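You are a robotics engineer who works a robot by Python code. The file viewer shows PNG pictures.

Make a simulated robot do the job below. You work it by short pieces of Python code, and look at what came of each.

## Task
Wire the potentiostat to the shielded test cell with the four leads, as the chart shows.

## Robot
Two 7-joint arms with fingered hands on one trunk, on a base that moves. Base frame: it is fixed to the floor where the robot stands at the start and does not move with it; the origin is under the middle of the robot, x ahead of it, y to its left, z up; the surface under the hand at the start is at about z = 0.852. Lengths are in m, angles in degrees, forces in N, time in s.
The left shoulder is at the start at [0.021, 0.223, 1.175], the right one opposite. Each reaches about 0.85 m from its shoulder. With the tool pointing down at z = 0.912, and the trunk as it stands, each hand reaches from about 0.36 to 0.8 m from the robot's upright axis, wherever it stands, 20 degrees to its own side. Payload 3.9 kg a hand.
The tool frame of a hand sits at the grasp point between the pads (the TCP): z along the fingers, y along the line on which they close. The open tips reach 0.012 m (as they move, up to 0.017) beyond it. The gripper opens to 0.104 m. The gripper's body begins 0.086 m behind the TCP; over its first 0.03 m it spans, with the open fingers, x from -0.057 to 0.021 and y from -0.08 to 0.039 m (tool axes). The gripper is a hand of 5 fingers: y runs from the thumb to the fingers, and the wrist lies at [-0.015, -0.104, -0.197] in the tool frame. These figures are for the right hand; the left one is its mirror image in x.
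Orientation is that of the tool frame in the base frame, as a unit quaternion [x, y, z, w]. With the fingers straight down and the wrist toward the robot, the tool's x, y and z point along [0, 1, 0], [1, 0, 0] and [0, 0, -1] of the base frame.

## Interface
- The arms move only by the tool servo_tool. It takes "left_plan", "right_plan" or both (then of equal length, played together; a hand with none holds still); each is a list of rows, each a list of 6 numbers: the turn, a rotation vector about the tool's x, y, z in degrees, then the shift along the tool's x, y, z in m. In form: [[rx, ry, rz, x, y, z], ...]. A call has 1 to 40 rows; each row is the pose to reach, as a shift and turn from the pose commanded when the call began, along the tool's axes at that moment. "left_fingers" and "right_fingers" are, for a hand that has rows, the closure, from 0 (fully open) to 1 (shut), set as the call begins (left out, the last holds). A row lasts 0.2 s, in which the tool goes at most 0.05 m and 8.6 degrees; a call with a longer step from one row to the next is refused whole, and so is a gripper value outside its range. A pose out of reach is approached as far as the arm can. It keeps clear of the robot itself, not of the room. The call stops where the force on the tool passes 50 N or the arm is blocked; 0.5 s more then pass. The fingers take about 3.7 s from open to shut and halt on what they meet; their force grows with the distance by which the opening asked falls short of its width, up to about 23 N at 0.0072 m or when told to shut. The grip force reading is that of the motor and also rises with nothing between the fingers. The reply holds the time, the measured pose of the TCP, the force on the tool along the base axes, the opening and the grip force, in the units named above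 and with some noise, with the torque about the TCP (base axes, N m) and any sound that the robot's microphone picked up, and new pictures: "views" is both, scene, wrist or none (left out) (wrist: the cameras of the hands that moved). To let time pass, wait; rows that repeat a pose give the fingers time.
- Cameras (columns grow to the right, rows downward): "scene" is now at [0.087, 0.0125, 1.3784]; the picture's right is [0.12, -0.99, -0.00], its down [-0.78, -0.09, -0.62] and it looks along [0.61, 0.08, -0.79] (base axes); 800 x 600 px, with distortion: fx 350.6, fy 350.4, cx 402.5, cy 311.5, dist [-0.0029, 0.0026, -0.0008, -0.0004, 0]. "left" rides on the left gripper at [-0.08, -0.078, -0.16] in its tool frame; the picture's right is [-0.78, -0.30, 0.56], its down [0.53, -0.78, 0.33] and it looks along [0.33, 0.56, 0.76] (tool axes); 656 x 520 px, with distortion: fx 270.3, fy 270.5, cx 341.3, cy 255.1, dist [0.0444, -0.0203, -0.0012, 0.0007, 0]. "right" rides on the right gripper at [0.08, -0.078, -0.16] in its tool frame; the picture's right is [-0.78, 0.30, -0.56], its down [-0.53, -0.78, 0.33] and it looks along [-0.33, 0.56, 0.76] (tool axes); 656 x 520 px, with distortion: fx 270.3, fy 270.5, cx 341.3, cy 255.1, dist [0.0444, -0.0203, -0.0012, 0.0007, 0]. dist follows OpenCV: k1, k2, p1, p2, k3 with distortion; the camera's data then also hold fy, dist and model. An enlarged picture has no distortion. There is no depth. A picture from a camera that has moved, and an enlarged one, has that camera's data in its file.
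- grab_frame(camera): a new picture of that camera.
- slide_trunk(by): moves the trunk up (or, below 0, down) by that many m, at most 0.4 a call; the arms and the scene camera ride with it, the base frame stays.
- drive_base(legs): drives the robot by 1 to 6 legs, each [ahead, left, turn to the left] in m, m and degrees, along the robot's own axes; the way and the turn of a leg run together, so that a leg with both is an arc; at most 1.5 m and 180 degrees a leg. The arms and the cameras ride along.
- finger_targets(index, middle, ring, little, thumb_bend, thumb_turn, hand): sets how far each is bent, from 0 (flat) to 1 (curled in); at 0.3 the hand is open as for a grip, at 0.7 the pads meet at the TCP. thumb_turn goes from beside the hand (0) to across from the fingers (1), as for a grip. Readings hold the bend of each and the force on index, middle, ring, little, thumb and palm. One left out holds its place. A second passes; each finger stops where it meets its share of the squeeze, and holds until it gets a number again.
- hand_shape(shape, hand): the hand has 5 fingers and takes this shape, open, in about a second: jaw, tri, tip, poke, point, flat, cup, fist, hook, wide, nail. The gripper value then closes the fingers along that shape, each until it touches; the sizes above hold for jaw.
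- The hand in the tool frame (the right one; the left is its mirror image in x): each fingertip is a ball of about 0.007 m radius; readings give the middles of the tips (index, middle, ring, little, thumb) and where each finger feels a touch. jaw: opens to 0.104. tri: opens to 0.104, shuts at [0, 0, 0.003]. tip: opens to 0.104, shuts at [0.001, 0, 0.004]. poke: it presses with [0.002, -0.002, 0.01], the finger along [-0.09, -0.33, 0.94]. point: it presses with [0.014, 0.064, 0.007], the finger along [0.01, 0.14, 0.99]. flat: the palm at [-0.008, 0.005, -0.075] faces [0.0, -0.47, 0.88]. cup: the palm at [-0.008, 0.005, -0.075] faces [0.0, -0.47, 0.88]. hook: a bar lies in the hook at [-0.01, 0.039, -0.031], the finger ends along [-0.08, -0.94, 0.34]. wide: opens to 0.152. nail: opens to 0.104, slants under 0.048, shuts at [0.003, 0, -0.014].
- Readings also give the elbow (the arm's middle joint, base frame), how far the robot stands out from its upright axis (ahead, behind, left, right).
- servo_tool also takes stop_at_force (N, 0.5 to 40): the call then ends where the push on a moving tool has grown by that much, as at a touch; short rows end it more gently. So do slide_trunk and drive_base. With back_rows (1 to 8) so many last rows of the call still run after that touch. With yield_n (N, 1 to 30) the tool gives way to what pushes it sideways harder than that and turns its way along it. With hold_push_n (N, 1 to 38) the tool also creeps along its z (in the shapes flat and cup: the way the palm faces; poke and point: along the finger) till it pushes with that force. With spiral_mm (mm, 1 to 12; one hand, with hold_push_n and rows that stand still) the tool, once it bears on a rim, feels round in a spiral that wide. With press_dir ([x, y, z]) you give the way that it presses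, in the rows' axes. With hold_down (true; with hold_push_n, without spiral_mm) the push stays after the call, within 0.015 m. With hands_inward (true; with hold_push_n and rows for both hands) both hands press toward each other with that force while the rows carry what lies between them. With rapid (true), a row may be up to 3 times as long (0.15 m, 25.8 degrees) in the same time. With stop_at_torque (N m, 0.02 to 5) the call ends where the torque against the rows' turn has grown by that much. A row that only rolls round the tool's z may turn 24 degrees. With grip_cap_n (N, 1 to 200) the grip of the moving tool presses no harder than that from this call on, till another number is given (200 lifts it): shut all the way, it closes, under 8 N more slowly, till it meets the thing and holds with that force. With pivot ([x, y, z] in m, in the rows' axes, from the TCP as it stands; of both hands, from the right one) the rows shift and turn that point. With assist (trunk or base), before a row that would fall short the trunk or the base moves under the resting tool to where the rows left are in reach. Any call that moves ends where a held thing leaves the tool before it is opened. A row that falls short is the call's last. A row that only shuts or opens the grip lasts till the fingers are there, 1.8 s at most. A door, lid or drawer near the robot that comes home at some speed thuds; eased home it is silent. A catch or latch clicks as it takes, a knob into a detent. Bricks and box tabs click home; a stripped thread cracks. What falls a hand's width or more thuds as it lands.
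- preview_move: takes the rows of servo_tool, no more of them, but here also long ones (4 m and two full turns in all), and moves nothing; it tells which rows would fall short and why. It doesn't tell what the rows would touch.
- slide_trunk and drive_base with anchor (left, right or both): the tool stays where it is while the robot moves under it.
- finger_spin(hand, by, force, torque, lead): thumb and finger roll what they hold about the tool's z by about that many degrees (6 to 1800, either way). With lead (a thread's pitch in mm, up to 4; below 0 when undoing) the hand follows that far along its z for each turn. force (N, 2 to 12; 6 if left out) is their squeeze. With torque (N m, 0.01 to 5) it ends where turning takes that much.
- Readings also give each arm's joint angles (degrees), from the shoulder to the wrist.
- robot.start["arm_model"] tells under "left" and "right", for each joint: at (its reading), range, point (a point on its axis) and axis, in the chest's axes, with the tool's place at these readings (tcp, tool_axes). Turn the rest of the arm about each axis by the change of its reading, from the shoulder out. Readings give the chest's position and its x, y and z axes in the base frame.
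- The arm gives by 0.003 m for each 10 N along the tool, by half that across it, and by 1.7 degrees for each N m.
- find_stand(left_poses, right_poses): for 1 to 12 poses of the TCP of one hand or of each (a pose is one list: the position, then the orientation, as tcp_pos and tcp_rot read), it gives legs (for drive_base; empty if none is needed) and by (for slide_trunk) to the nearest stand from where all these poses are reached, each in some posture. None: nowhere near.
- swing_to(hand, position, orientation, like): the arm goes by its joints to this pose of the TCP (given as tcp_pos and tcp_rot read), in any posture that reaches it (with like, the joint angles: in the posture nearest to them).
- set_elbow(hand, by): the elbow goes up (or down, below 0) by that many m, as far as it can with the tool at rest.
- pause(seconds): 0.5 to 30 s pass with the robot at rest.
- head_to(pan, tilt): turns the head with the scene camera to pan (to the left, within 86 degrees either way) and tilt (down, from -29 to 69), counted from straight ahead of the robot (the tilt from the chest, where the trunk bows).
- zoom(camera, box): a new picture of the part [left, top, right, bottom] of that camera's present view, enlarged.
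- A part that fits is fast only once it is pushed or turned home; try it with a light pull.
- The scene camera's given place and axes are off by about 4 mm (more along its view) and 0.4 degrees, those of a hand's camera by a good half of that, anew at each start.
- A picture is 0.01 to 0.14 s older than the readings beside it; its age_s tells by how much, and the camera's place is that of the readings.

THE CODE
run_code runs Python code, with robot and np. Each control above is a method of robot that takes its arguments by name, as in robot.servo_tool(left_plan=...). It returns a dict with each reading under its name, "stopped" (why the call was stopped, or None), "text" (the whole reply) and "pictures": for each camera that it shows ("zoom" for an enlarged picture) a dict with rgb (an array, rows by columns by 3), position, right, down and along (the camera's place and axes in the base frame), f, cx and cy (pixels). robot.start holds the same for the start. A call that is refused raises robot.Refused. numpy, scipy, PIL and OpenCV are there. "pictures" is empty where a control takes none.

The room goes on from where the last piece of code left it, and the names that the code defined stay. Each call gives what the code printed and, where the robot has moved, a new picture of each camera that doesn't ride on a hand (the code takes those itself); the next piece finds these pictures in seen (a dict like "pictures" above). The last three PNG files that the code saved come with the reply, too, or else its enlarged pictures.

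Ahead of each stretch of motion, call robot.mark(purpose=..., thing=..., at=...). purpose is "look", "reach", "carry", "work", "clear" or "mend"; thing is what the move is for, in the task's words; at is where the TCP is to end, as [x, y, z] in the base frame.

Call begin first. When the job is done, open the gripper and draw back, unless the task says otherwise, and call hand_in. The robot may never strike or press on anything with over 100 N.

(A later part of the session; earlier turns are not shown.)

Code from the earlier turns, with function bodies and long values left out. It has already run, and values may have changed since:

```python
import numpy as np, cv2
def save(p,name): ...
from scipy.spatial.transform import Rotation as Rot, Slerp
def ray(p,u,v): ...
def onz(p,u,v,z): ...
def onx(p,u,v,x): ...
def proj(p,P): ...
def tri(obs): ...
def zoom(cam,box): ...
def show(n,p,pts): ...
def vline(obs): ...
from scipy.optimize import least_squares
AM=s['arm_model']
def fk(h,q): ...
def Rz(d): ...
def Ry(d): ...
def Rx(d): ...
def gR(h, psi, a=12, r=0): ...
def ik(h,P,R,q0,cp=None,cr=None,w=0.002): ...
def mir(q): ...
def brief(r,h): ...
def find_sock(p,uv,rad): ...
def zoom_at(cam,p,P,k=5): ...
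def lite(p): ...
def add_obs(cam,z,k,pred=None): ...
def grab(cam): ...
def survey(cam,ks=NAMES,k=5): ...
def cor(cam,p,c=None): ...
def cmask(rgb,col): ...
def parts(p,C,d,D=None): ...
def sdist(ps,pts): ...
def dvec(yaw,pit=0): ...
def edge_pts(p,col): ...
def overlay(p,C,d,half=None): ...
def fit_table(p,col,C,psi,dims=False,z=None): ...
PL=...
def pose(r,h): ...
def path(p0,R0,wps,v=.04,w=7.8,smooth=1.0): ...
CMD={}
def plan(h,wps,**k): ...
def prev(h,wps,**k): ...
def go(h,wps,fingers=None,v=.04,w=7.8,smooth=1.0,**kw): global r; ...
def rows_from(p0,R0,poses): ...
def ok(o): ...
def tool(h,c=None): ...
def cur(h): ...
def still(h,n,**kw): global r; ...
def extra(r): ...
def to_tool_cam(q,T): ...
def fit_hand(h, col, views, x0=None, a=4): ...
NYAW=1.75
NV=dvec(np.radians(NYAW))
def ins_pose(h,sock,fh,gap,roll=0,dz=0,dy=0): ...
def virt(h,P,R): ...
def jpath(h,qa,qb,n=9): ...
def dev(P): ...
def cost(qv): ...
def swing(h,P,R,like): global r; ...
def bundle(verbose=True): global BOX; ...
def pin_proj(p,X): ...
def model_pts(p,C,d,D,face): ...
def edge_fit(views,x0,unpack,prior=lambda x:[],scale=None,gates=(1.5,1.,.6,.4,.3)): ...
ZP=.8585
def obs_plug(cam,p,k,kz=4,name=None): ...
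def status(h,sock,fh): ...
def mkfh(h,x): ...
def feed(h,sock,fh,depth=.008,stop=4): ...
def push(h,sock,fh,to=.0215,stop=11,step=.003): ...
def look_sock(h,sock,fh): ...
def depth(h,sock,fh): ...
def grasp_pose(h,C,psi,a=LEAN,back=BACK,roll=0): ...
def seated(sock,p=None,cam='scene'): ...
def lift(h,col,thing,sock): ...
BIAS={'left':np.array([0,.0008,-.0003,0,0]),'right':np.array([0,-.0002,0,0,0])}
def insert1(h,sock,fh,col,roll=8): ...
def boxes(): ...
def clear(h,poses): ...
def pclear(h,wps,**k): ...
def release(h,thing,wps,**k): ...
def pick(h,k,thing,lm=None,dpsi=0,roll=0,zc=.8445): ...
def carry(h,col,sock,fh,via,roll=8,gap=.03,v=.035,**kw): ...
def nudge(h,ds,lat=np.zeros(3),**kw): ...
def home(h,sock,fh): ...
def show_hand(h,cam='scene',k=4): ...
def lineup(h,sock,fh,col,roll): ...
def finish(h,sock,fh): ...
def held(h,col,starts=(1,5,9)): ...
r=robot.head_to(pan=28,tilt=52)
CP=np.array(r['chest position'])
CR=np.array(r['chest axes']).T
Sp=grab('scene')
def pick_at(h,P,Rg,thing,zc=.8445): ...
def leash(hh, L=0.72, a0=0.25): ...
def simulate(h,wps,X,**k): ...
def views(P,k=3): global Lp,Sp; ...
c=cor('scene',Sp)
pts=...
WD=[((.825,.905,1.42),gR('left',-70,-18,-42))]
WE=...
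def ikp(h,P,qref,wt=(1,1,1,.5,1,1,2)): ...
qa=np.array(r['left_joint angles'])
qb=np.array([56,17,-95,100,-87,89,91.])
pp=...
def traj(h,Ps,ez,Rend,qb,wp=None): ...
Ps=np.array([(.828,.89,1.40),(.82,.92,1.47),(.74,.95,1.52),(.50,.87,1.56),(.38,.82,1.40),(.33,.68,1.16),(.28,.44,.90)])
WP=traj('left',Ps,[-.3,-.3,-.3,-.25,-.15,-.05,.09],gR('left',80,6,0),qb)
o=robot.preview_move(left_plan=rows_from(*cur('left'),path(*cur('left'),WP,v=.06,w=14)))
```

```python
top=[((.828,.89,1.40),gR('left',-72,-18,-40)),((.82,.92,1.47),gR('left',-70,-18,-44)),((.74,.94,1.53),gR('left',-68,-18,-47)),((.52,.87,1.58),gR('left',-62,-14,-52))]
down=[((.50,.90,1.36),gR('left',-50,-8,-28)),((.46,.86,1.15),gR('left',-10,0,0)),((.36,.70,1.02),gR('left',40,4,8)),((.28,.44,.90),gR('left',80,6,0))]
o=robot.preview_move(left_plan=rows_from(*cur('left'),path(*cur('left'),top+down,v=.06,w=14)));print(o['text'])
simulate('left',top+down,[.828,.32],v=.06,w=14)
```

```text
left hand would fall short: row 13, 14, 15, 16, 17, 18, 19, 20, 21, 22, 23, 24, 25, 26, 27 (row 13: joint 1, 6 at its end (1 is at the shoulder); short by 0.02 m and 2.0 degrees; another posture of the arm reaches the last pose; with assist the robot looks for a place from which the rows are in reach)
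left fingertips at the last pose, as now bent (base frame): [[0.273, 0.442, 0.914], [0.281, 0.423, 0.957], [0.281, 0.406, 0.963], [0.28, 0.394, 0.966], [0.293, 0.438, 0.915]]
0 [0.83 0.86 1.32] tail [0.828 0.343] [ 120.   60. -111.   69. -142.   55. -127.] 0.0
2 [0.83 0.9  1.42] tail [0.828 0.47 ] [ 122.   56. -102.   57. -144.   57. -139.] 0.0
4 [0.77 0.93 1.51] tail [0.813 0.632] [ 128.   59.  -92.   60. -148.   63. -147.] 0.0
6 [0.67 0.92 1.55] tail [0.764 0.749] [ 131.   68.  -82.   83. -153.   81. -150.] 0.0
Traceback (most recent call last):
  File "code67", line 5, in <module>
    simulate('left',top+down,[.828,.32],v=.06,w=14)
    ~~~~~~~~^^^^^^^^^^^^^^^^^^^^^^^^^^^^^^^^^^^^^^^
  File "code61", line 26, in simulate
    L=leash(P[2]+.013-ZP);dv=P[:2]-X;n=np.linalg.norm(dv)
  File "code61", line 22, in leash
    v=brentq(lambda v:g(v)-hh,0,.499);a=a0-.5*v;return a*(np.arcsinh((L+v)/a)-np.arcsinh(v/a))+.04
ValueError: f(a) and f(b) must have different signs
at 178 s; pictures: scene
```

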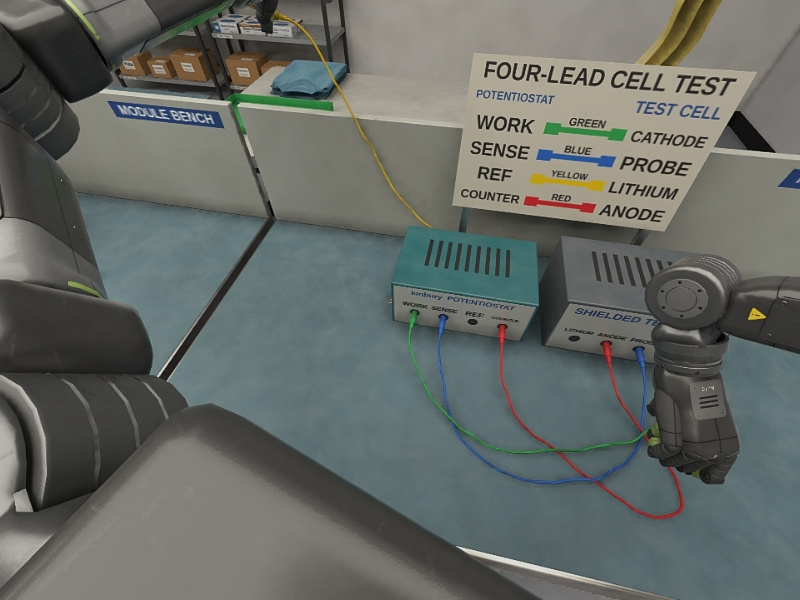

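```python
_leash=leash
def leash(hh):return _leash(hh) if hh<.71 else .1
for nm,tp,down in[('a',((.54,.87,1.58),gR('left',-62,-14,-58)),[((.53,.92,1.36),gR('left',-52,-8,-42)),((.47,.90,1.15),gR('left',-35,0,-20)),((.38,.78,1.03),gR('left',10,4,0)),((.28,.44,.90),gR('left',80,6,0))]),
 ('b',((.52,.88,1.58),gR('left',-58,-10,-62)),[((.51,.93,1.36),gR('left',-45,-4,-44)),((.45,.90,1.15),gR('left',-25,0,-18)),((.36,.76,1.02),gR('left',20,4,0)),((.28,.44,.90),gR('left',80,6,0))]),
 ('c',((.54,.88,1.58),gR('left',-58,-10,-62)),[((.54,.95,1.36),gR('left',-48,-4,-44)),((.48,.93,1.12),gR('left',-30,0,-18)),((.36,.78,.99),gR('left',20,4,0)),((.28,.44,.90),gR('left',80,6,0))])]:
    W=top[:3]+[tp]+down;globals()['W_'+nm]=W
    o=robot.preview_move(left_plan=rows_from(*cur('left'),path(*cur('left'),W,v=.05,w=12)));print(nm,o['text'].split('\n')[0])
```

```text
a left hand would fall short: row 29, 30, 31, 32, 33 (row 29: joint 1, 2 at its end (1 is at the shoulder); short by 0.051 m and 10.0 degrees; another posture of the arm reaches the last pose; with assist the robot looks for a place from which the rows are in reach)
b left hand would fall short: row 29, 30, 31, 32, 33 (row 29: joint 1, 2 at its end (1 is at the shoulder); short by 0.047 m and 8.0 degrees; another posture of the arm reaches the last pose; with assist the robot looks for a place from which the rows are in reach)
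c left hand would fall short: row 29, 30, 31, 32, 33, 34 (row 29: joint 1, 2 at its end (1 is at the shoulder); short by 0.011 m and 2.0 degrees; another posture of the arm reaches the last pose; with assist the robot looks for a place from which the rows are in reach)
at 178 s; pictures: scene
```

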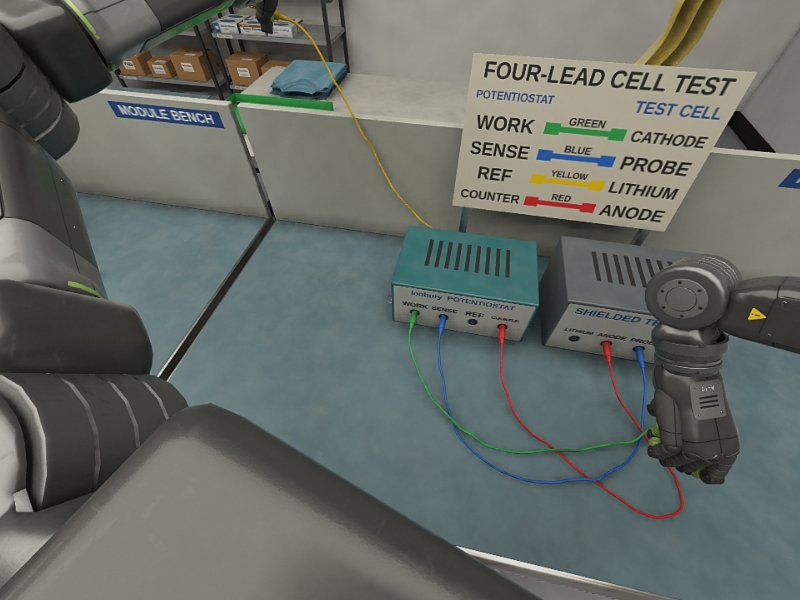

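```python
VAR={}
for x_ in(.56,.60):
  for y_ in(.76,.82):
    for ps in(-70,-50):
        W=top[:2]+[((.76,.90,1.54),gR('left',-68,-16,-50)),((x_,y_,1.59),gR('left',ps,-10,-60)),((x_-.01,y_,1.36),gR('left',ps+10,-4,-42)),((x_-.07,y_-.03,1.14),gR('left',-25,0,-16)),((.38,.64,1.0),gR('left',25,4,0)),((.28,.44,.90),gR('left',80,6,0))]
        o=robot.preview_move(left_plan=rows_from(*cur('left'),path(*cur('left'),W,v=.05,w=12)));print(x_,y_,ps,o['text'].split('\n')[0][:170]);VAR[x_,y_,ps]=W
```

```text
0.56 0.76 -70 every row is in reach
0.56 0.76 -50 every row is in reach
0.56 0.82 -70 left hand would fall short: row 18, 19, 20, 21, 22, 23, 24, 25, 26, 27 (row 18: joint 1, 3, 6 at its end (1 is at the shoulder); short by 0.013 m and 2.0 degrees; another
0.56 0.82 -50 left hand would fall short: row 16, 17, 18, 19, 20, 21, 22, 23, 24, 25, 26, 27, 28, 29, 30, 31 (row 16: joint 1, 6 at its end (1 is at the shoulder); short by 0.036 m and
0.6 0.76 -70 every row is in reach
0.6 0.76 -50 every row is in reach
0.6 0.82 -70 every row is in reach
0.6 0.82 -50 every row is in reach
at 178 s; pictures: scene
```

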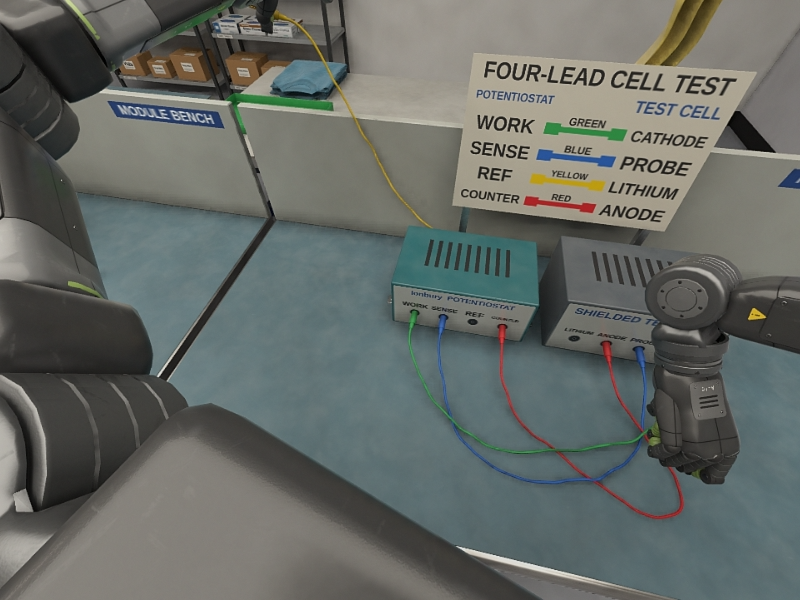

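```python
go('left',[((.828,.88,1.375),gR('left',-73,-18,-39))],v=.028,smooth=.5)
go('left',[top[1]],v=.028,smooth=.3,stop_at_force=4)
if not r['stopped']:go('left',[((.765,.93,1.53),gR('left',-68,-16,-50))],v=.022)
Sp=grab('scene');Zs=cor('scene',zoom('scene',[280,130,500,295]));save(Zs,'y.png')
```

```text
t 179.7 stopped None pos [0.8294, 0.8795, 1.372] rot [0.511, 0.781, 0.351, 0.077] F [0.0, 0.6, -0.8] w 0.0059 gf 17.1 ff [15.0, 0.0, 0.0, 0.0, 15.5, 0.1] q [125.3, 56.6, -113.9, 62.6, -140.6, 56.4, -130.7]
  err mm [ 1.4 -0.5 -3. ] deg [-0.19  0.13  0.17]
t 184.9 stopped None pos [0.8213, 0.9202, 1.4672] rot [0.478, 0.784, 0.385, 0.09] F [-0.1, -0.5, -0.5] w 0.0059 gf 17.1 ff [15.1, 0.1, 0.0, 0.0, 15.7, 0.1] q [130.5, 52.3, -111.3, 50.2, -138.6, 54.1, -140.7]
  err mm [ 1.3  0.2 -2.8] deg [0.07 0.41 0.08]
t 187.4 stopped None pos [0.766, 0.928, 1.5275] rot [0.452, 0.778, 0.417, 0.125] F [0.4, 0.0, -0.7] w 0.006 gf 17.2 ff [14.5, 0.1, 0.1, 0.1, 14.9, 0.0] q [139.5, 58.4, -109.9, 62.2, -144.4, 60.2, -139.7]
  err mm [ 1.  -2.  -2.5] deg [0.12 0.39 0.36]
at 189 s; pictures: scene, y.png
```

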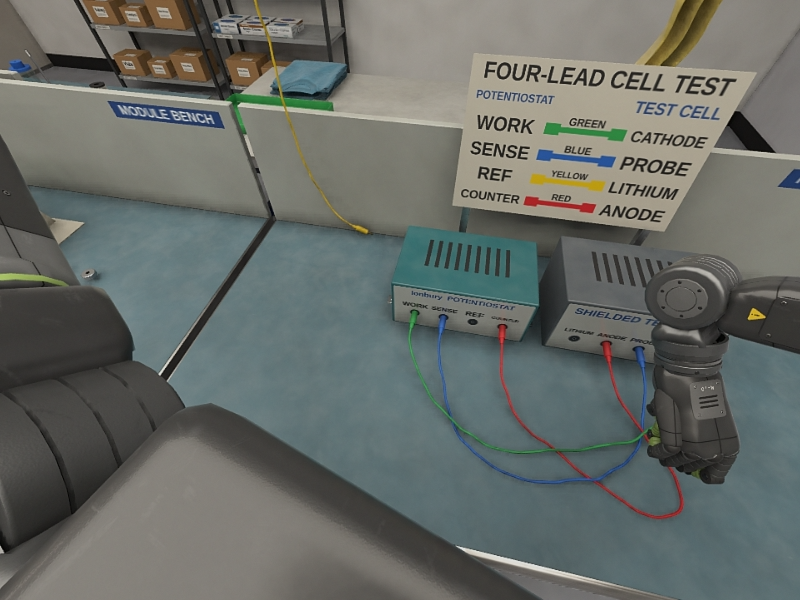

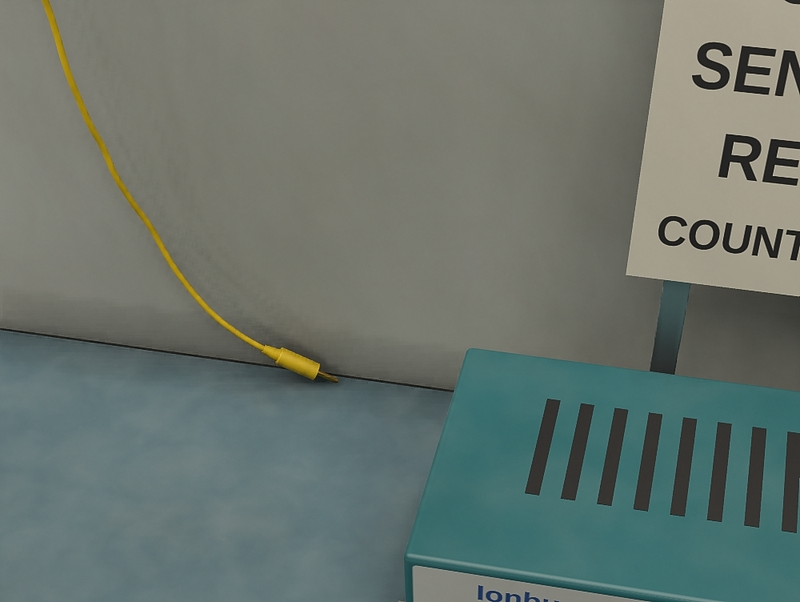

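```python
best=None
for x_,y_ in((.54,.78),(.55,.77),(.56,.78),(.56,.76),(.58,.78)):
    W=[((.68,.875,1.585),gR('left',-64,-14,-56)),((x_,y_,1.592),gR('left',-60,-10,-62)),((x_-.01,y_,1.36),gR('left',-50,-4,-42)),((x_-.07,y_-.02,1.14),gR('left',-25,0,-16)),((.38,.65,1.0),gR('left',25,4,0)),((.28,.44,.90),gR('left',80,6,0))]
    o=robot.preview_move(left_plan=rows_from(*cur('left'),path(*cur('left'),W,v=.04,w=9)));print(x_,y_,o['text'].split('\n')[0][:170])
    if ok(o):best=W;break
go('left',best[:2],v=.02,smooth=1.5)
Sp=grab('scene');Zs=cor('scene',zoom('scene',[220,170,460,350]));save(Zs,'y.png')
```

```text
0.54 0.78 left hand would fall short: row 15, 16, 17, 18, 19, 20, 21, 22, 23, 24, 25, 26 (row 15: joint 1, 6 at its end (1 is at the shoulder); short by 0.038 m and 5.0 degrees; an
0.55 0.77 left hand would fall short: row 17, 18, 19 (row 17: joint 3, 6 at its end (1 is at the shoulder); short by 0.031 m and 4.0 degrees; another posture of the arm reaches the
0.56 0.78 left hand would fall short: row 17, 18 (row 17: joint 3, 6 at its end (1 is at the shoulder); short by 0.031 m and 4.0 degrees; another posture of the arm reaches the las
0.56 0.76 every row is in reach
t 198.2 stopped None pos [0.5618, 0.76, 1.5914] rot [0.389, 0.762, 0.481, 0.189] F [-0.1, -0.7, -1.0] w 0.0065 gf 16.7 ff [15.4, 0.0, 0.0, 0.0, 16.0, 0.0] q [157.0, 58.5, -106.4, 109.0, -149.7, 103.3, -125.5]
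  err mm [ 1.8  0.  -0.6] deg [0.08 0.33 0.06]
at 200 s; pictures: scene, y.png
```

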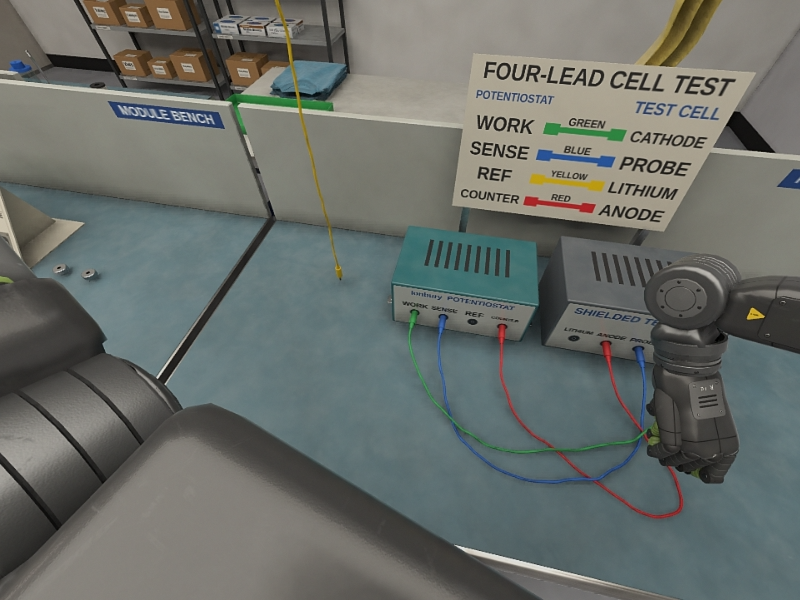

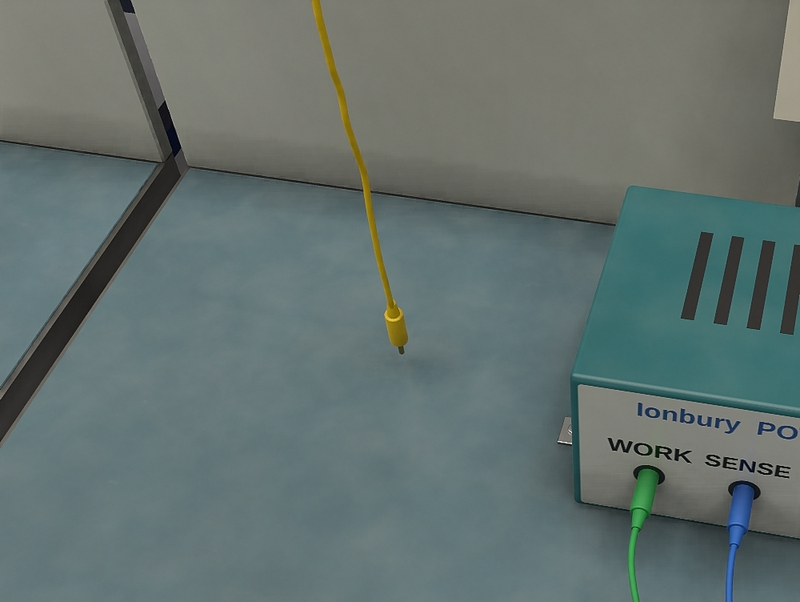

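```python
for z_ in(.852,.862,.875):print(onz(Zs,402,354,z_))
print(tool('left')[0],-tool('left')[1][:,0])
VAR={}
for x_ in(.55,.57,.59):
  for y_ in(.84,.88):
    for ro in(-48,-40):
        W=[((x_,y_-.03,1.48),gR('left',-62,-10,ro-12)),((x_,y_,1.32),gR('left',-55,-6,ro+3)),((x_-.05,y_-.03,1.12),gR('left',-28,0,-16)),((.385,.69,.99),gR('left',25,4,0)),((.28,.44,.90),gR('left',80,6,0))]
        o=robot.preview_move(left_plan=plan('left',W,v=.035));print(x_,y_,ro,o['text'].split('\n')[0][:170]);VAR[x_,y_,ro]=W
c=cor('scene',Sp);print('blue loop',[onz(c,u,v,.854).round(3) for u,v in[(455,428),(480,460),(520,478),(560,482)]])
```

```text
[0.6769 0.7311 0.852 ]
[0.6682 0.7266 0.862 ]
[0.6569 0.7207 0.875 ]
[0.5621 0.7611 1.5914] [ 0.6248 -0.7759 -0.0872]
0.55 0.84 -48 left hand would fall short: row 13, 14, 15, 16, 17, 18, 19, 20, 21, 22, 23, 24, 25, 26, 27, 28, 29, 30, 31, 32 (row 13: joint 3, 6 at its end (1 is at the shoulder); shor
0.55 0.84 -40 left hand would fall short: row 13, 14, 15, 16, 17, 18, 19, 20, 21, 22, 23, 24, 25, 26, 27, 28, 29, 30, 31, 32 (row 13: joint 3, 6 at its end (1 is at the shoulder); shor
0.55 0.88 -48 left hand would fall short: row 17, 26, 27, 28, 29, 30, 31, 32 (row 17: joint 6 at its end (1 is at the shoulder); short by 0.032 m and 7.0 degrees; another posture of th
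0.55 0.88 -40 left hand would fall short: row 17, 26, 27, 28, 29, 30, 31, 32 (row 17: joint 6 at its end (1 is at the shoulder); short by 0.032 m and 7.0 degrees; another posture of th
0.57 0.84 -48 every row is in reach
0.57 0.84 -40 every row is in reach
0.57 0.88 -48 every row is in reach
0.57 0.88 -40 every row is in reach
0.59 0.84 -48 every row is in reach
0.59 0.84 -40 every row is in reach
0.59 0.88 -48 every row is in reach
0.59 0.88 -40 every row is in reach
blue loop [array([0.369, 0.405, 0.854]), array([0.325, 0.356, 0.854]), array([0.311, 0.289, 0.854]), array([0.32 , 0.226, 0.854])]
at 205 s; pictures: scene
```

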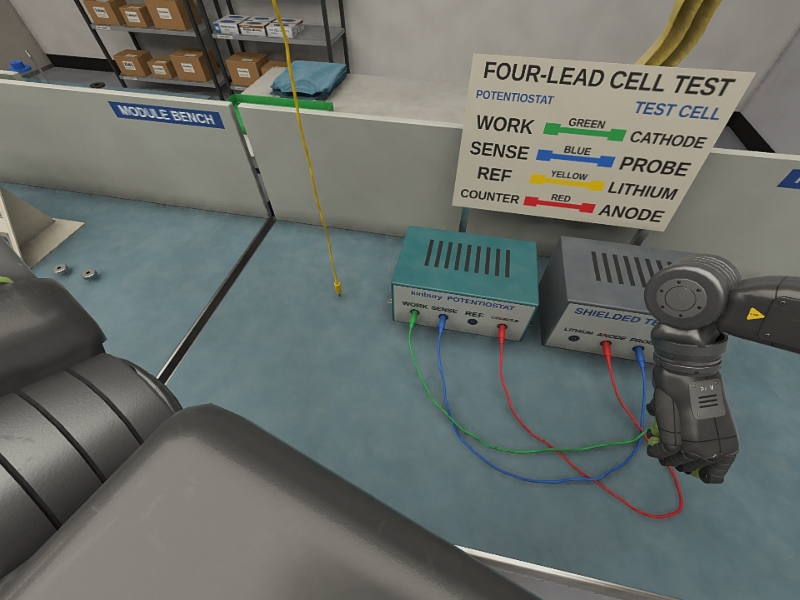

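```python
W=[((.567,.81,1.562),gR('left',-61,-10,-61))]+VAR[.57,.88,-48][:-1]+[((.28,.425,.885),gR('left',80,6,0))]
VV=[.015,.025,.035,.04,.04,.04]
rows=plan('left',W,v=VV);print(len(rows))
assert ok(prev('left',W,v=VV));pclear('left',W,v=VV)
robot.mark(purpose='carry',thing='yellow lead, lay it on the bench for the other hand',at=[.28,.425,.845])
go('left',W,v=VV);extra(r)
Sp=grab('scene');Lp=grab('left');save(Lp,'l.png')
Zs=cor('scene',zoom('scene',[180,220,460,430]));save(Zs,'y.png')
```

```text
35
35 rows: every row is in reach
left fingertips at the last pose, as now bent (base frame): [[0.273, 0.427, 0.899], [0.281, 0.408, 0.942], [0.281, 0.391, 0.948], [0.28, 0.379, 0.951], [0.294, 0.422, 0.9]]
clearance {}
t 212.9 stopped None pos [0.282, 0.4243, 0.8839] rot [-0.644, 0.763, 0.036, 0.039] F [-0.3, 0.0, -0.2] w 0.0064 gf 17.2 ff [14.4, 0.0, 0.0, 0.0, 14.5, 0.0] q [80.2, 16.7, -116.7, 107.2, -68.3, 68.4, 87.4]
  err mm [ 2.  -0.7 -1.1] deg [0.12 0.25 0.35]
  * left_touch [[-0.0033, 0.0053, -0.0129], None, None, None, [-0.0045, -0.0077, -0.014]]
at 213 s; pictures: scene, l.png, y.png
```

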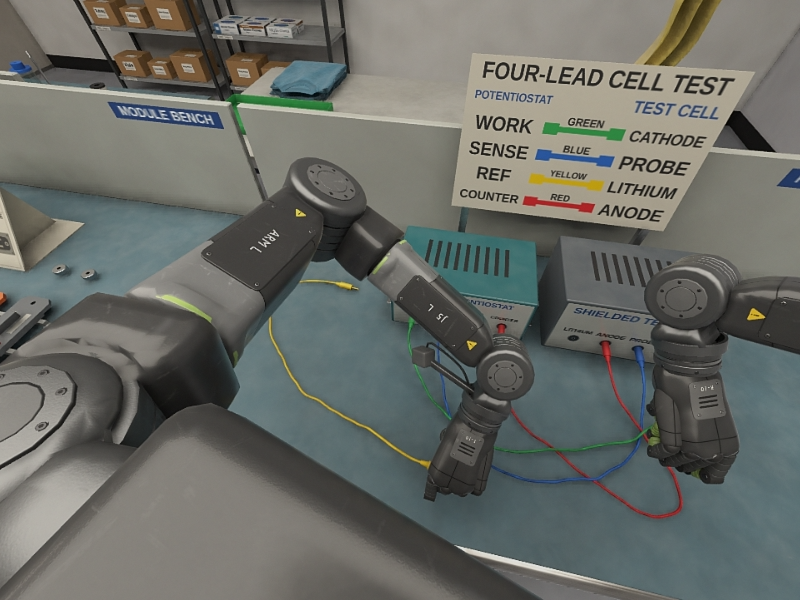

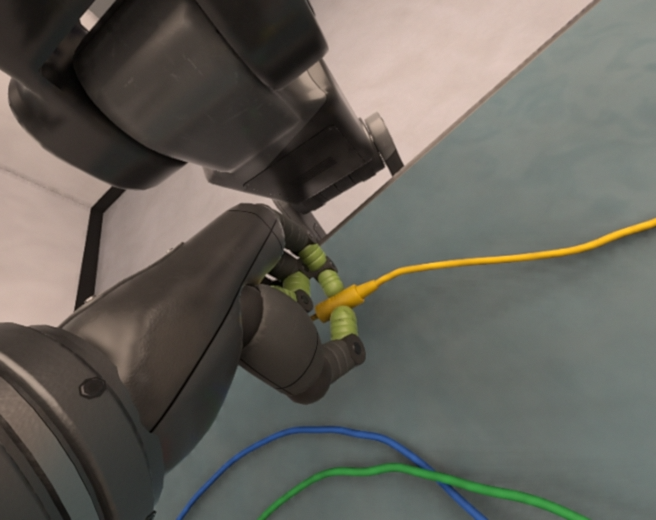

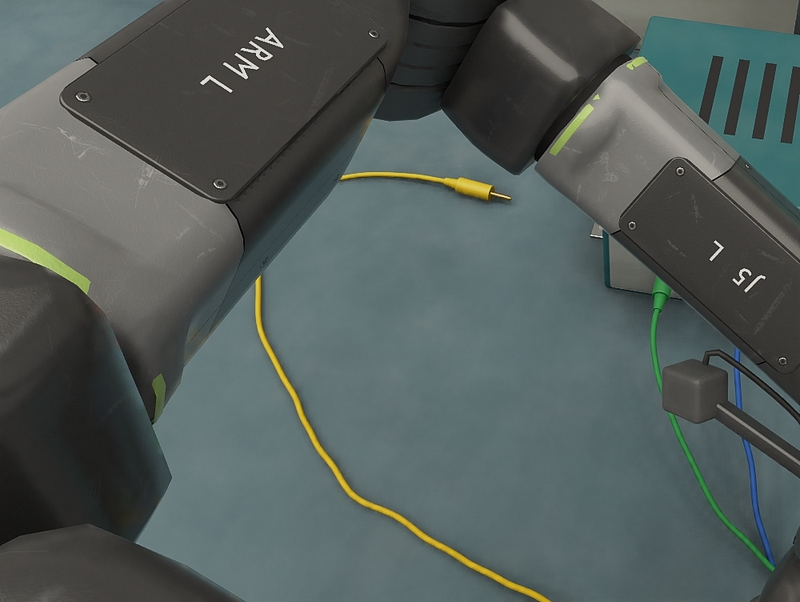

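```python
p,R=cur('left');P=np.array([p[0],p[1],.8455])
go('left',[(P,R)],v=.012,smooth=.8)
a_=onz(Zs,511,198,ZP);b_=onz(Zs,474,189,ZP);PL['yellowT']=(b_,np.degrees(np.arctan2(*(a_-b_)[[1,0]])));print(PL['yellowT'])
Sp=grab('scene');C_,psi_,im=obs_plug('scene',Sp,'yellowT',6);assert np.linalg.norm(C_-b_)<.01;PL['yellowT']=(C_,psi_)
BACK=.0065
Pg,Rg=grasp_pose('left',C_,psi_);print(clear('left',[(Pg,Rg)]))
release('left','yellow plug set on the bench',[((.42,.60,.98),gR('left',0,5,0)),(Pg+[0,0,.06],Rg)])
Sp=grab('scene');Lp=grab('left');save(Lp,'l.png')
```

```text
t 214.1 stopped None pos [0.2818, 0.4222, 0.8473] rot [-0.644, 0.763, 0.037, 0.039] F [0.6, 0.0, -0.2] w 0.0064 gf 16.8 ff [15.5, 0.1, 0.1, 0.0, 15.4, 0.0] q [76.0, 15.2, -118.8, 102.3, -70.9, 66.6, 84.8]
  err mm [ 1.8 -2.8  1.8] deg [0.21 0.33 0.35]
(array([0.644 , 0.7039, 0.8585]), np.float64(-94.12164849173843))
scene yellowT [0.6451 0.7084 0.8585] -95.5 0.54
{}
27 rows: every row is in reach
left fingertips at the last pose, as now bent (base frame): [[0.655, 0.712, 0.918], [0.646, 0.73, 0.96], [0.644, 0.747, 0.967], [0.645, 0.759, 0.97], [0.633, 0.715, 0.918]]
clearance {}
t 215.6 stopped None pos [0.2818, 0.4225, 0.8469] rot [-0.643, 0.764, 0.035, 0.039] F [-1.1, 0.4, -0.1] w 0.0257 gf 11.1 ff [0.0, 0.0, 0.1, 0.1, 0.0, 0.1] q [76.0, 15.2, -118.9, 102.4, -71.1, 66.6, 84.9]
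  meanF [-0.21, -0.19, 0.83] tool [0.2814 0.4255 0.8455]
t 221.6 stopped None pos [0.6449, 0.7177, 0.9026] rot [0.738, 0.673, -0.033, 0.03] F [0.1, 0.7, 0.1] w 0.0234 gf 0.0 ff [0.0, 0.0, 0.1, 0.0, 0.0, 0.1] q [88.6, 71.5, -121.4, 94.2, -128.9, 27.7, -117.4]
  err mm [-2.   0.6 -2.2] deg [-0.11  0.02  0.21]
at 222 s; pictures: scene, l.png
```

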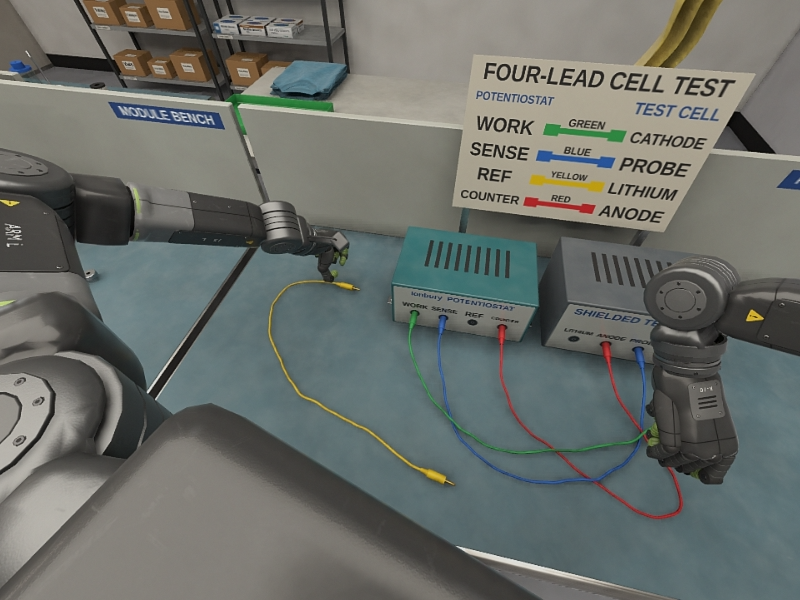

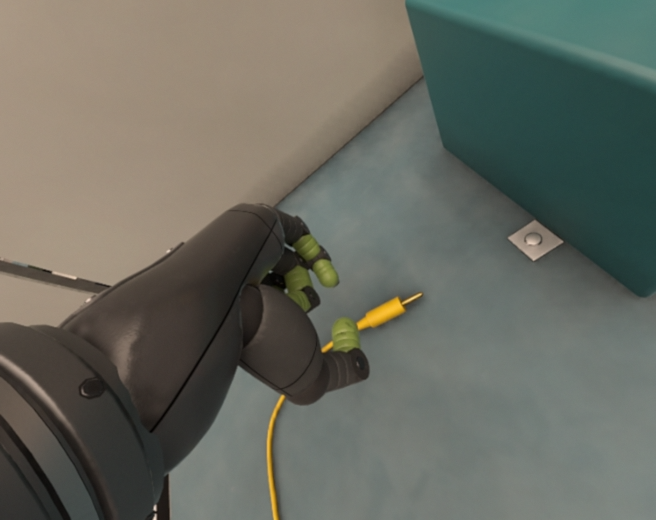

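```python
c=cor('left',Lp);a_=onz(c,422,294,ZP);b_=onz(c,385,313,ZP);PL['yellowT']=(b_,np.degrees(np.arctan2(*(a_-b_)[[1,0]])));print(PL['yellowT'])
C_,psi_,im=obs_plug('left',Lp,'yellowT',4);assert np.linalg.norm(C_-b_)<.003;PL['yellowT']=(C_,psi_)
BACK=.006
pick('left','yellowT','yellow lead, far plug',zc=.8443)
if .007<r['left_grip_width']<.013:fh=lift('left','yellow','yellow lead, plug to REF','REF')
```

```text
(array([0.6445, 0.7046, 0.8585]), np.float64(-95.40752938008808))
left yellowT [0.6448 0.7039 0.8585] -95.4 0.26
left yellowT [0.6449 0.7039 0.8585] -95.4 0.22
t 223.5 stopped None pos [0.6467, 0.7103, 0.849] rot [0.741, 0.67, -0.035, 0.03] F [0.7, 0.7, 1.0] w 0.0234 gf 0.1 ff [0.1, 0.0, 0.0, 0.0, 0.0, 0.0] q [78.3, 66.6, -118.2, 88.1, -138.6, 22.8, -107.9]
  err mm [ 0.1 -1.3  2.2] deg [-0.27  0.17 -0.34]
t 224.6 stopped None pos [0.6469, 0.7098, 0.8444] rot [0.741, 0.67, -0.035, 0.03] F [-0.2, -1.6, 2.9] w 0.0235 gf 0.1 ff [1.6, 0.0, 0.0, 0.0, 1.4, 0.1] q [77.6, 66.1, -118.0, 87.2, -138.8, 22.0, -107.7]
  meanF [-1.23, -0.05, 5.4] tool [0.6466 0.7103 0.8454]
  * left_touch [[-0.0029, 0.0179, -0.007], None, None, None, [0.0025, -0.0217, -0.0072]]
t 226.3 stopped None pos [0.6469, 0.7102, 0.8441] rot [0.741, 0.67, -0.035, 0.03] F [0.5, 0.7, 3.3] w 0.0097 gf 5.6 ff [5.9, 0.0, 0.1, 0.0, 4.8, 0.0] q [77.4, 66.2, -117.9, 87.3, -139.1, 22.1, -107.5]
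  meanF [0.56, 0.06, 3.02] tool [0.6465 0.7106 0.845 ]
  * left_touch [[-0.0038, 0.0076, -0.0123], None, None, None, [-0.0025, -0.0073, -0.013]]
[[-0.003, 0.0098, -0.014], [0.0087, -0.0041, -0.0531], [0.0251, -0.0075, -0.0625], [0.0361, -0.0073, -0.0665], [-0.0016, -0.013, -0.0158]]
t 227.7 stopped None pos [0.6461, 0.7113, 0.8731] rot [0.741, 0.67, -0.035, 0.029] F [-0.1, 0.0, -0.8] w 0.0063 gf 21.9 ff [19.5, 0.0, 0.1, 0.0, 18.5, 0.0] q [82.5, 68.7, -119.0, 91.1, -133.7, 25.1, -112.9]
  err mm [-0.4  0.7 -1.9] deg [0.16 0.16 0.08]
in hand: C [ -9.3  -2.  -12.7] yaw 3.7 pitch 19.7 tip [-40.3   0.   -1.6] res 0.13 [1094]
   start 1 [-3.   6.2] 0.28
   start 5 [-3.   6.2] 0.28
   start 9 [-3.   6.2] 0.28
HELD C [ -8.4  -1.8 -12.4] yaw -3.0 pitch 6.2 tip [-41.2  -3.5  -8.8] res px 0.28 mid [ -3.    -1.55 -14.8 ]
at 228 s; pictures: scene, pk.png, zr.png, o.png
```

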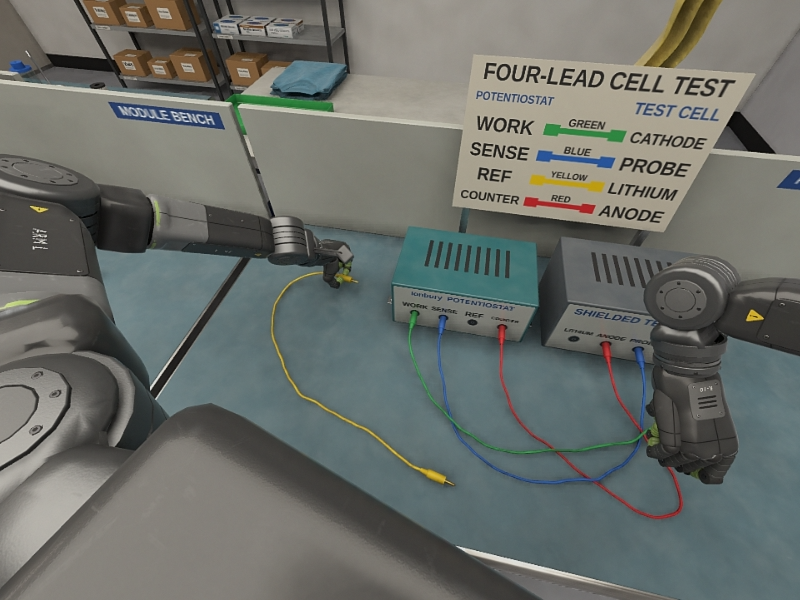

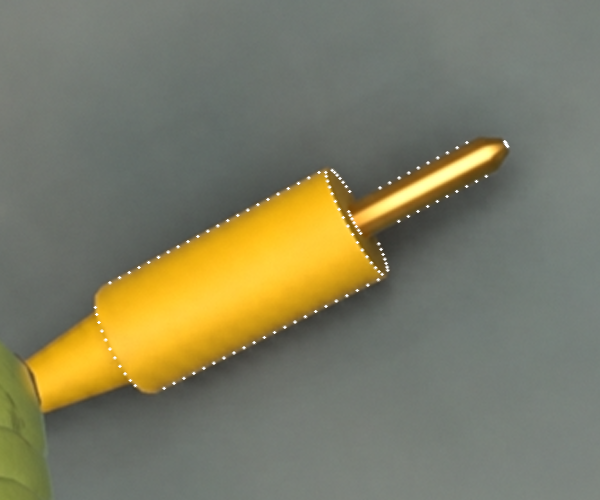

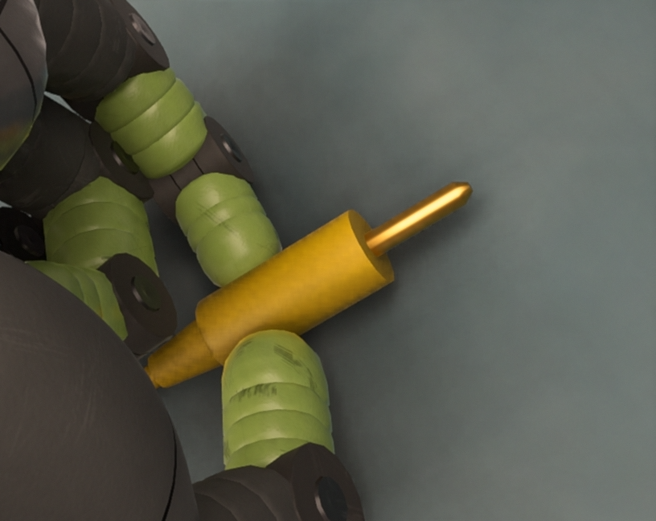

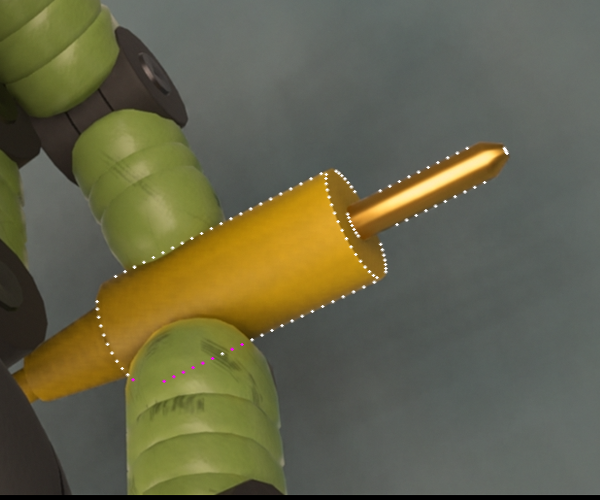

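```python
fh=carry('left','yellow','REF',fh,[((.555,.655,.96),gR('left',-72,5,2)),((.50,.52,.97),gR('left',-38,5,4)),((.495,.415,.935),gR('left',-8,5,3))],roll=3)
```

```text
16 rows: every row is in reach
left fingertips at the last pose, as now bent (base frame): [[0.513, 0.414, 0.893], [0.496, 0.403, 0.936], [0.48, 0.401, 0.941], [0.468, 0.398, 0.945], [0.513, 0.393, 0.896]]
clearance {'pot': (22.3, 14, 7)}
t 231.9 stopped None pos [0.5114, 0.4058, 0.8789] rot [-0.043, 0.997, -0.023, 0.053] F [-0.4, 0.7, -0.3] w 0.0063 gf 22.5 ff [19.3, 0.0, 0.0, 0.0, 18.6, 0.0] q [81.3, 7.3, -114.6, 78.3, -96.8, 97.6, 6.1]
  err mm [ 1.8  1.1 -4.2] deg [0.26 0.07 0.08]
[-0.0037, 0.0093, -0.0136] [-0.0023, -0.0124, -0.016] [[-0.0033, 0.0056, -0.0142], None, None, None, [-0.0024, -0.0077, -0.0136]] None
in hand: C [ -9.7  -2.9 -15. ] yaw 5.8 pitch 24.4 tip [-39.6   0.1  -1.4] res 0.16 [1339]
   start 1 [-2.9  6.4] 0.21
   start 5 [-2.9  6.4] 0.2
   start 9 [-2.9  6.4] 0.21
HELD C [ -8.5  -1.9 -12.6] yaw -2.9 pitch 6.4 tip [-41.3  -3.5  -8.9] res px 0.2 mid [ -3.    -1.55 -14.8 ]
TIP in -25.9  left 0.8  up -4.6 mm; yaw 0.1 pitch -0.3
at 232 s; pictures: scene, o.png, zs.png
```

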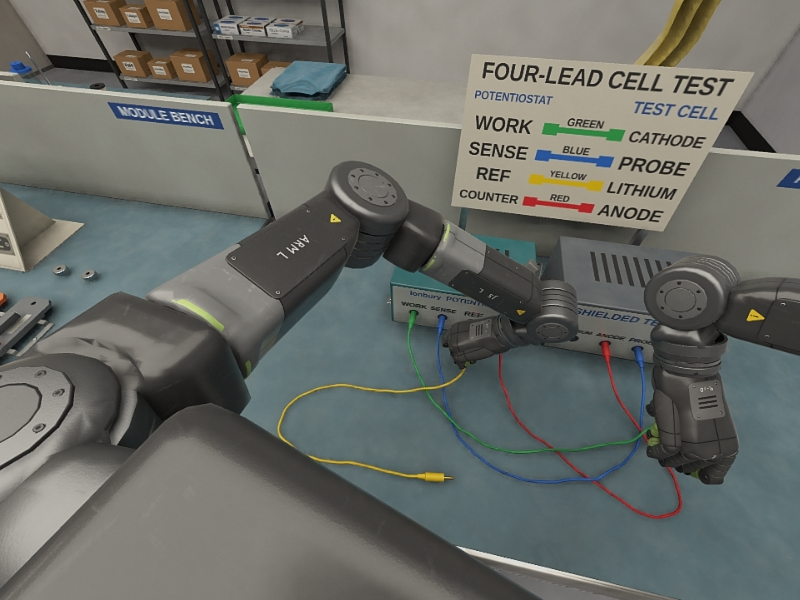

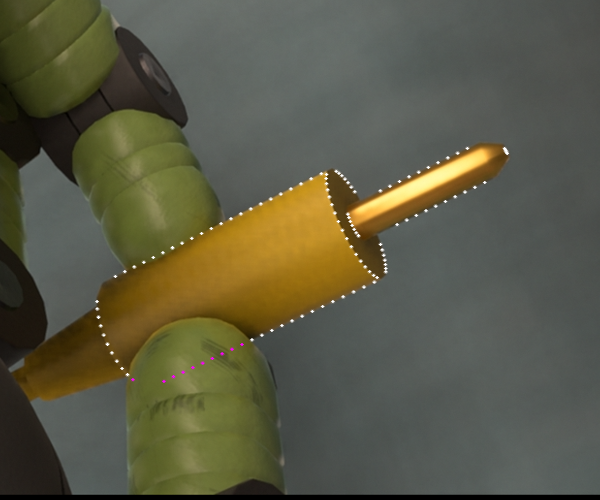

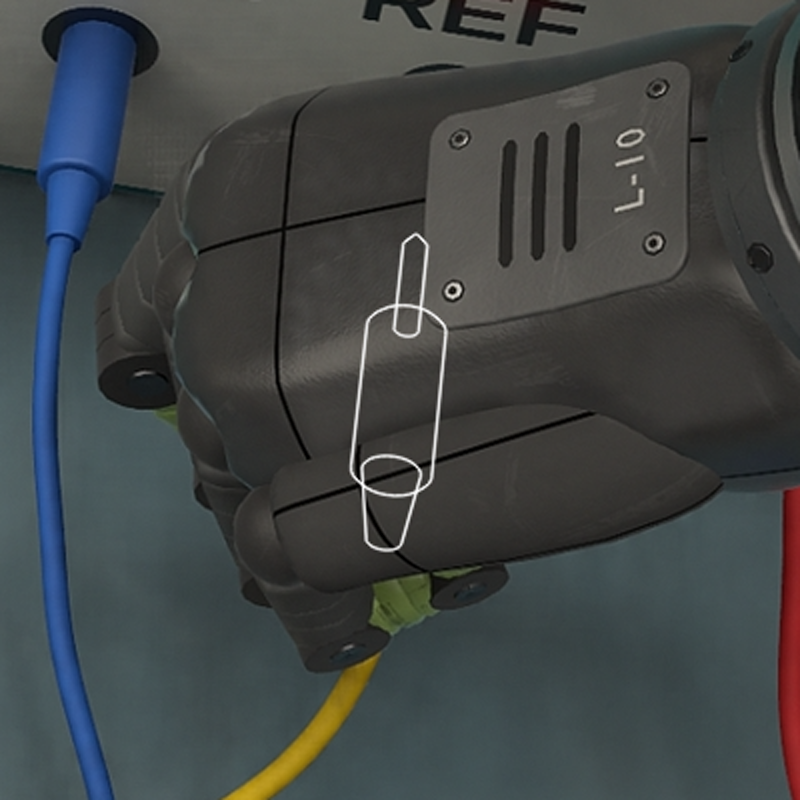

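```python
def feed(h,sock,fh,depth=.008,stop=6):
    e=status(h,sock,fh);p,R=tool(h);CMD[h]=None
    lat=Rz(NYAW)@np.array([0,-e[1],-e[2]])
    pre=[e[0]*.75,e[0]*.4] if np.linalg.norm(lat)>.0018 or e[0]<-.006 else [min(e[0]+.0015,-.0015)]
    rows=rows_from(p,R,[(p+lat+NV*(s_-e[0]),R) for s_ in pre+list(np.arange(0.0,depth+1e-6,.002))])
    still(h,0,rows=rows,stop_at_force=stop);return status(h,sock,fh)
def lineup(h,sock,fh,col,roll):
    Pi,Ri=ins_pose(h,sock,fh,.005,roll);p,R=tool(h)
    if CMD.get(h):CMD[h]=((CMD[h][0]+p)/2,R)
    print('home clearance',clear(h,[(Pi+NV*.025,Ri)]))
    robot.mark(purpose='work',thing=col+' plug into '+sock,at=[float(a) for a in Pi+NV*.023])
    go(h,[(Pi,Ri)],v=.009,smooth=.8);depth(h,sock,fh)
fhb=mkfh('left',fh[0]+BIAS['left'])
lineup('left','REF',fhb,'yellow',3)
good=finish('left','REF',fhb)
```

```text
home clearance {'pot': (6.0, 16, 0)}
t 233.2 stopped None pos [0.534, 0.4038, 0.8813] rot [-0.043, 0.997, -0.024, 0.057] F [-0.6, 0.0, -1.3] w 0.0063 gf 22.2 ff [19.4, 0.1, 0.0, 0.1, 18.6, 0.0] q [81.6, 6.9, -114.6, 74.1, -97.3, 97.0, 2.3]
  err mm [-0.6 -0.9 -1.9] deg [ 0.15 -0.16  0.15]
  true tip mm [-3.7  0.7 -2.5]
TIP in -3.7  left 0.7  up -2.5 mm; yaw 0.2 pitch 0.2
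t 235.0 stopped None pos [0.5451, 0.4032, 0.8843] rot [-0.042, 0.997, -0.025, 0.057] F [-5.6, -0.1, 0.0] w 0.0061 gf 21.9 ff [19.1, 0.1, 0.0, 0.1, 18.6, 0.0] q [81.9, 6.6, -114.5, 71.9, -97.2, 97.1, 0.0]
  meanF None tool [0.5464 0.4024 0.8851]
  * left_touch [[-0.004, 0.0058, -0.0124], None, None, None, [-0.0033, -0.0069, -0.0146]]
TIP in 6.7  left -2.6  up 2.0 mm; yaw -0.0 pitch 0.1
  true tip mm [ 7.4 -2.1  1.6]
TIP in 6.7  left -2.6  up 2.0 mm; yaw -0.0 pitch 0.1
  true tip mm [ 7.4 -2.1  1.6]
t 236.4 stopped None pos [0.5578, 0.4055, 0.8838] rot [-0.042, 0.997, -0.024, 0.056] F [-12.0, 1.3, 2.0] w 0.0064 gf 21.9 ff [20.0, 0.1, 0.0, 0.0, 18.9, 0.0] q [81.6, 6.0, -114.6, 68.3, -97.4, 96.6, -2.9]
  meanF None tool [0.5589 0.4057 0.8827]
  * left_touch [[-0.0036, 0.0056, -0.0132], None, None, None, [-0.0022, -0.0067, -0.0138]]
  * heard snap
[-0.0037, 0.0093, -0.0136] [-0.0025, -0.0124, -0.0168] [0.02, -0.2, 0.02]
  true tip mm [19.4  0.3  0. ]
t 237.5 stopped None pos [0.5549, 0.4048, 0.8836] rot [-0.042, 0.997, -0.024, 0.058] F [1.3, -0.5, 0.8] w 0.0063 gf 21.9 ff [19.5, 0.0, 0.1, 0.1, 19.7, 0.0] q [81.8, 6.5, -114.6, 69.9, -97.6, 96.7, -1.6]
  meanF None tool [0.557  0.4054 0.8834]
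  * left_touch [[-0.0029, 0.005, -0.0132], None, None, None, [-0.0024, -0.0082, -0.0141]]
[-0.0037, 0.0093, -0.0136] [-0.0029, -0.0125, -0.0148] [0.02, 0.0, -0.06]
  true tip mm [17.8 -0.1 -0.1]
HOLDS True
at 237 s; pictures: scene, zs.png
```

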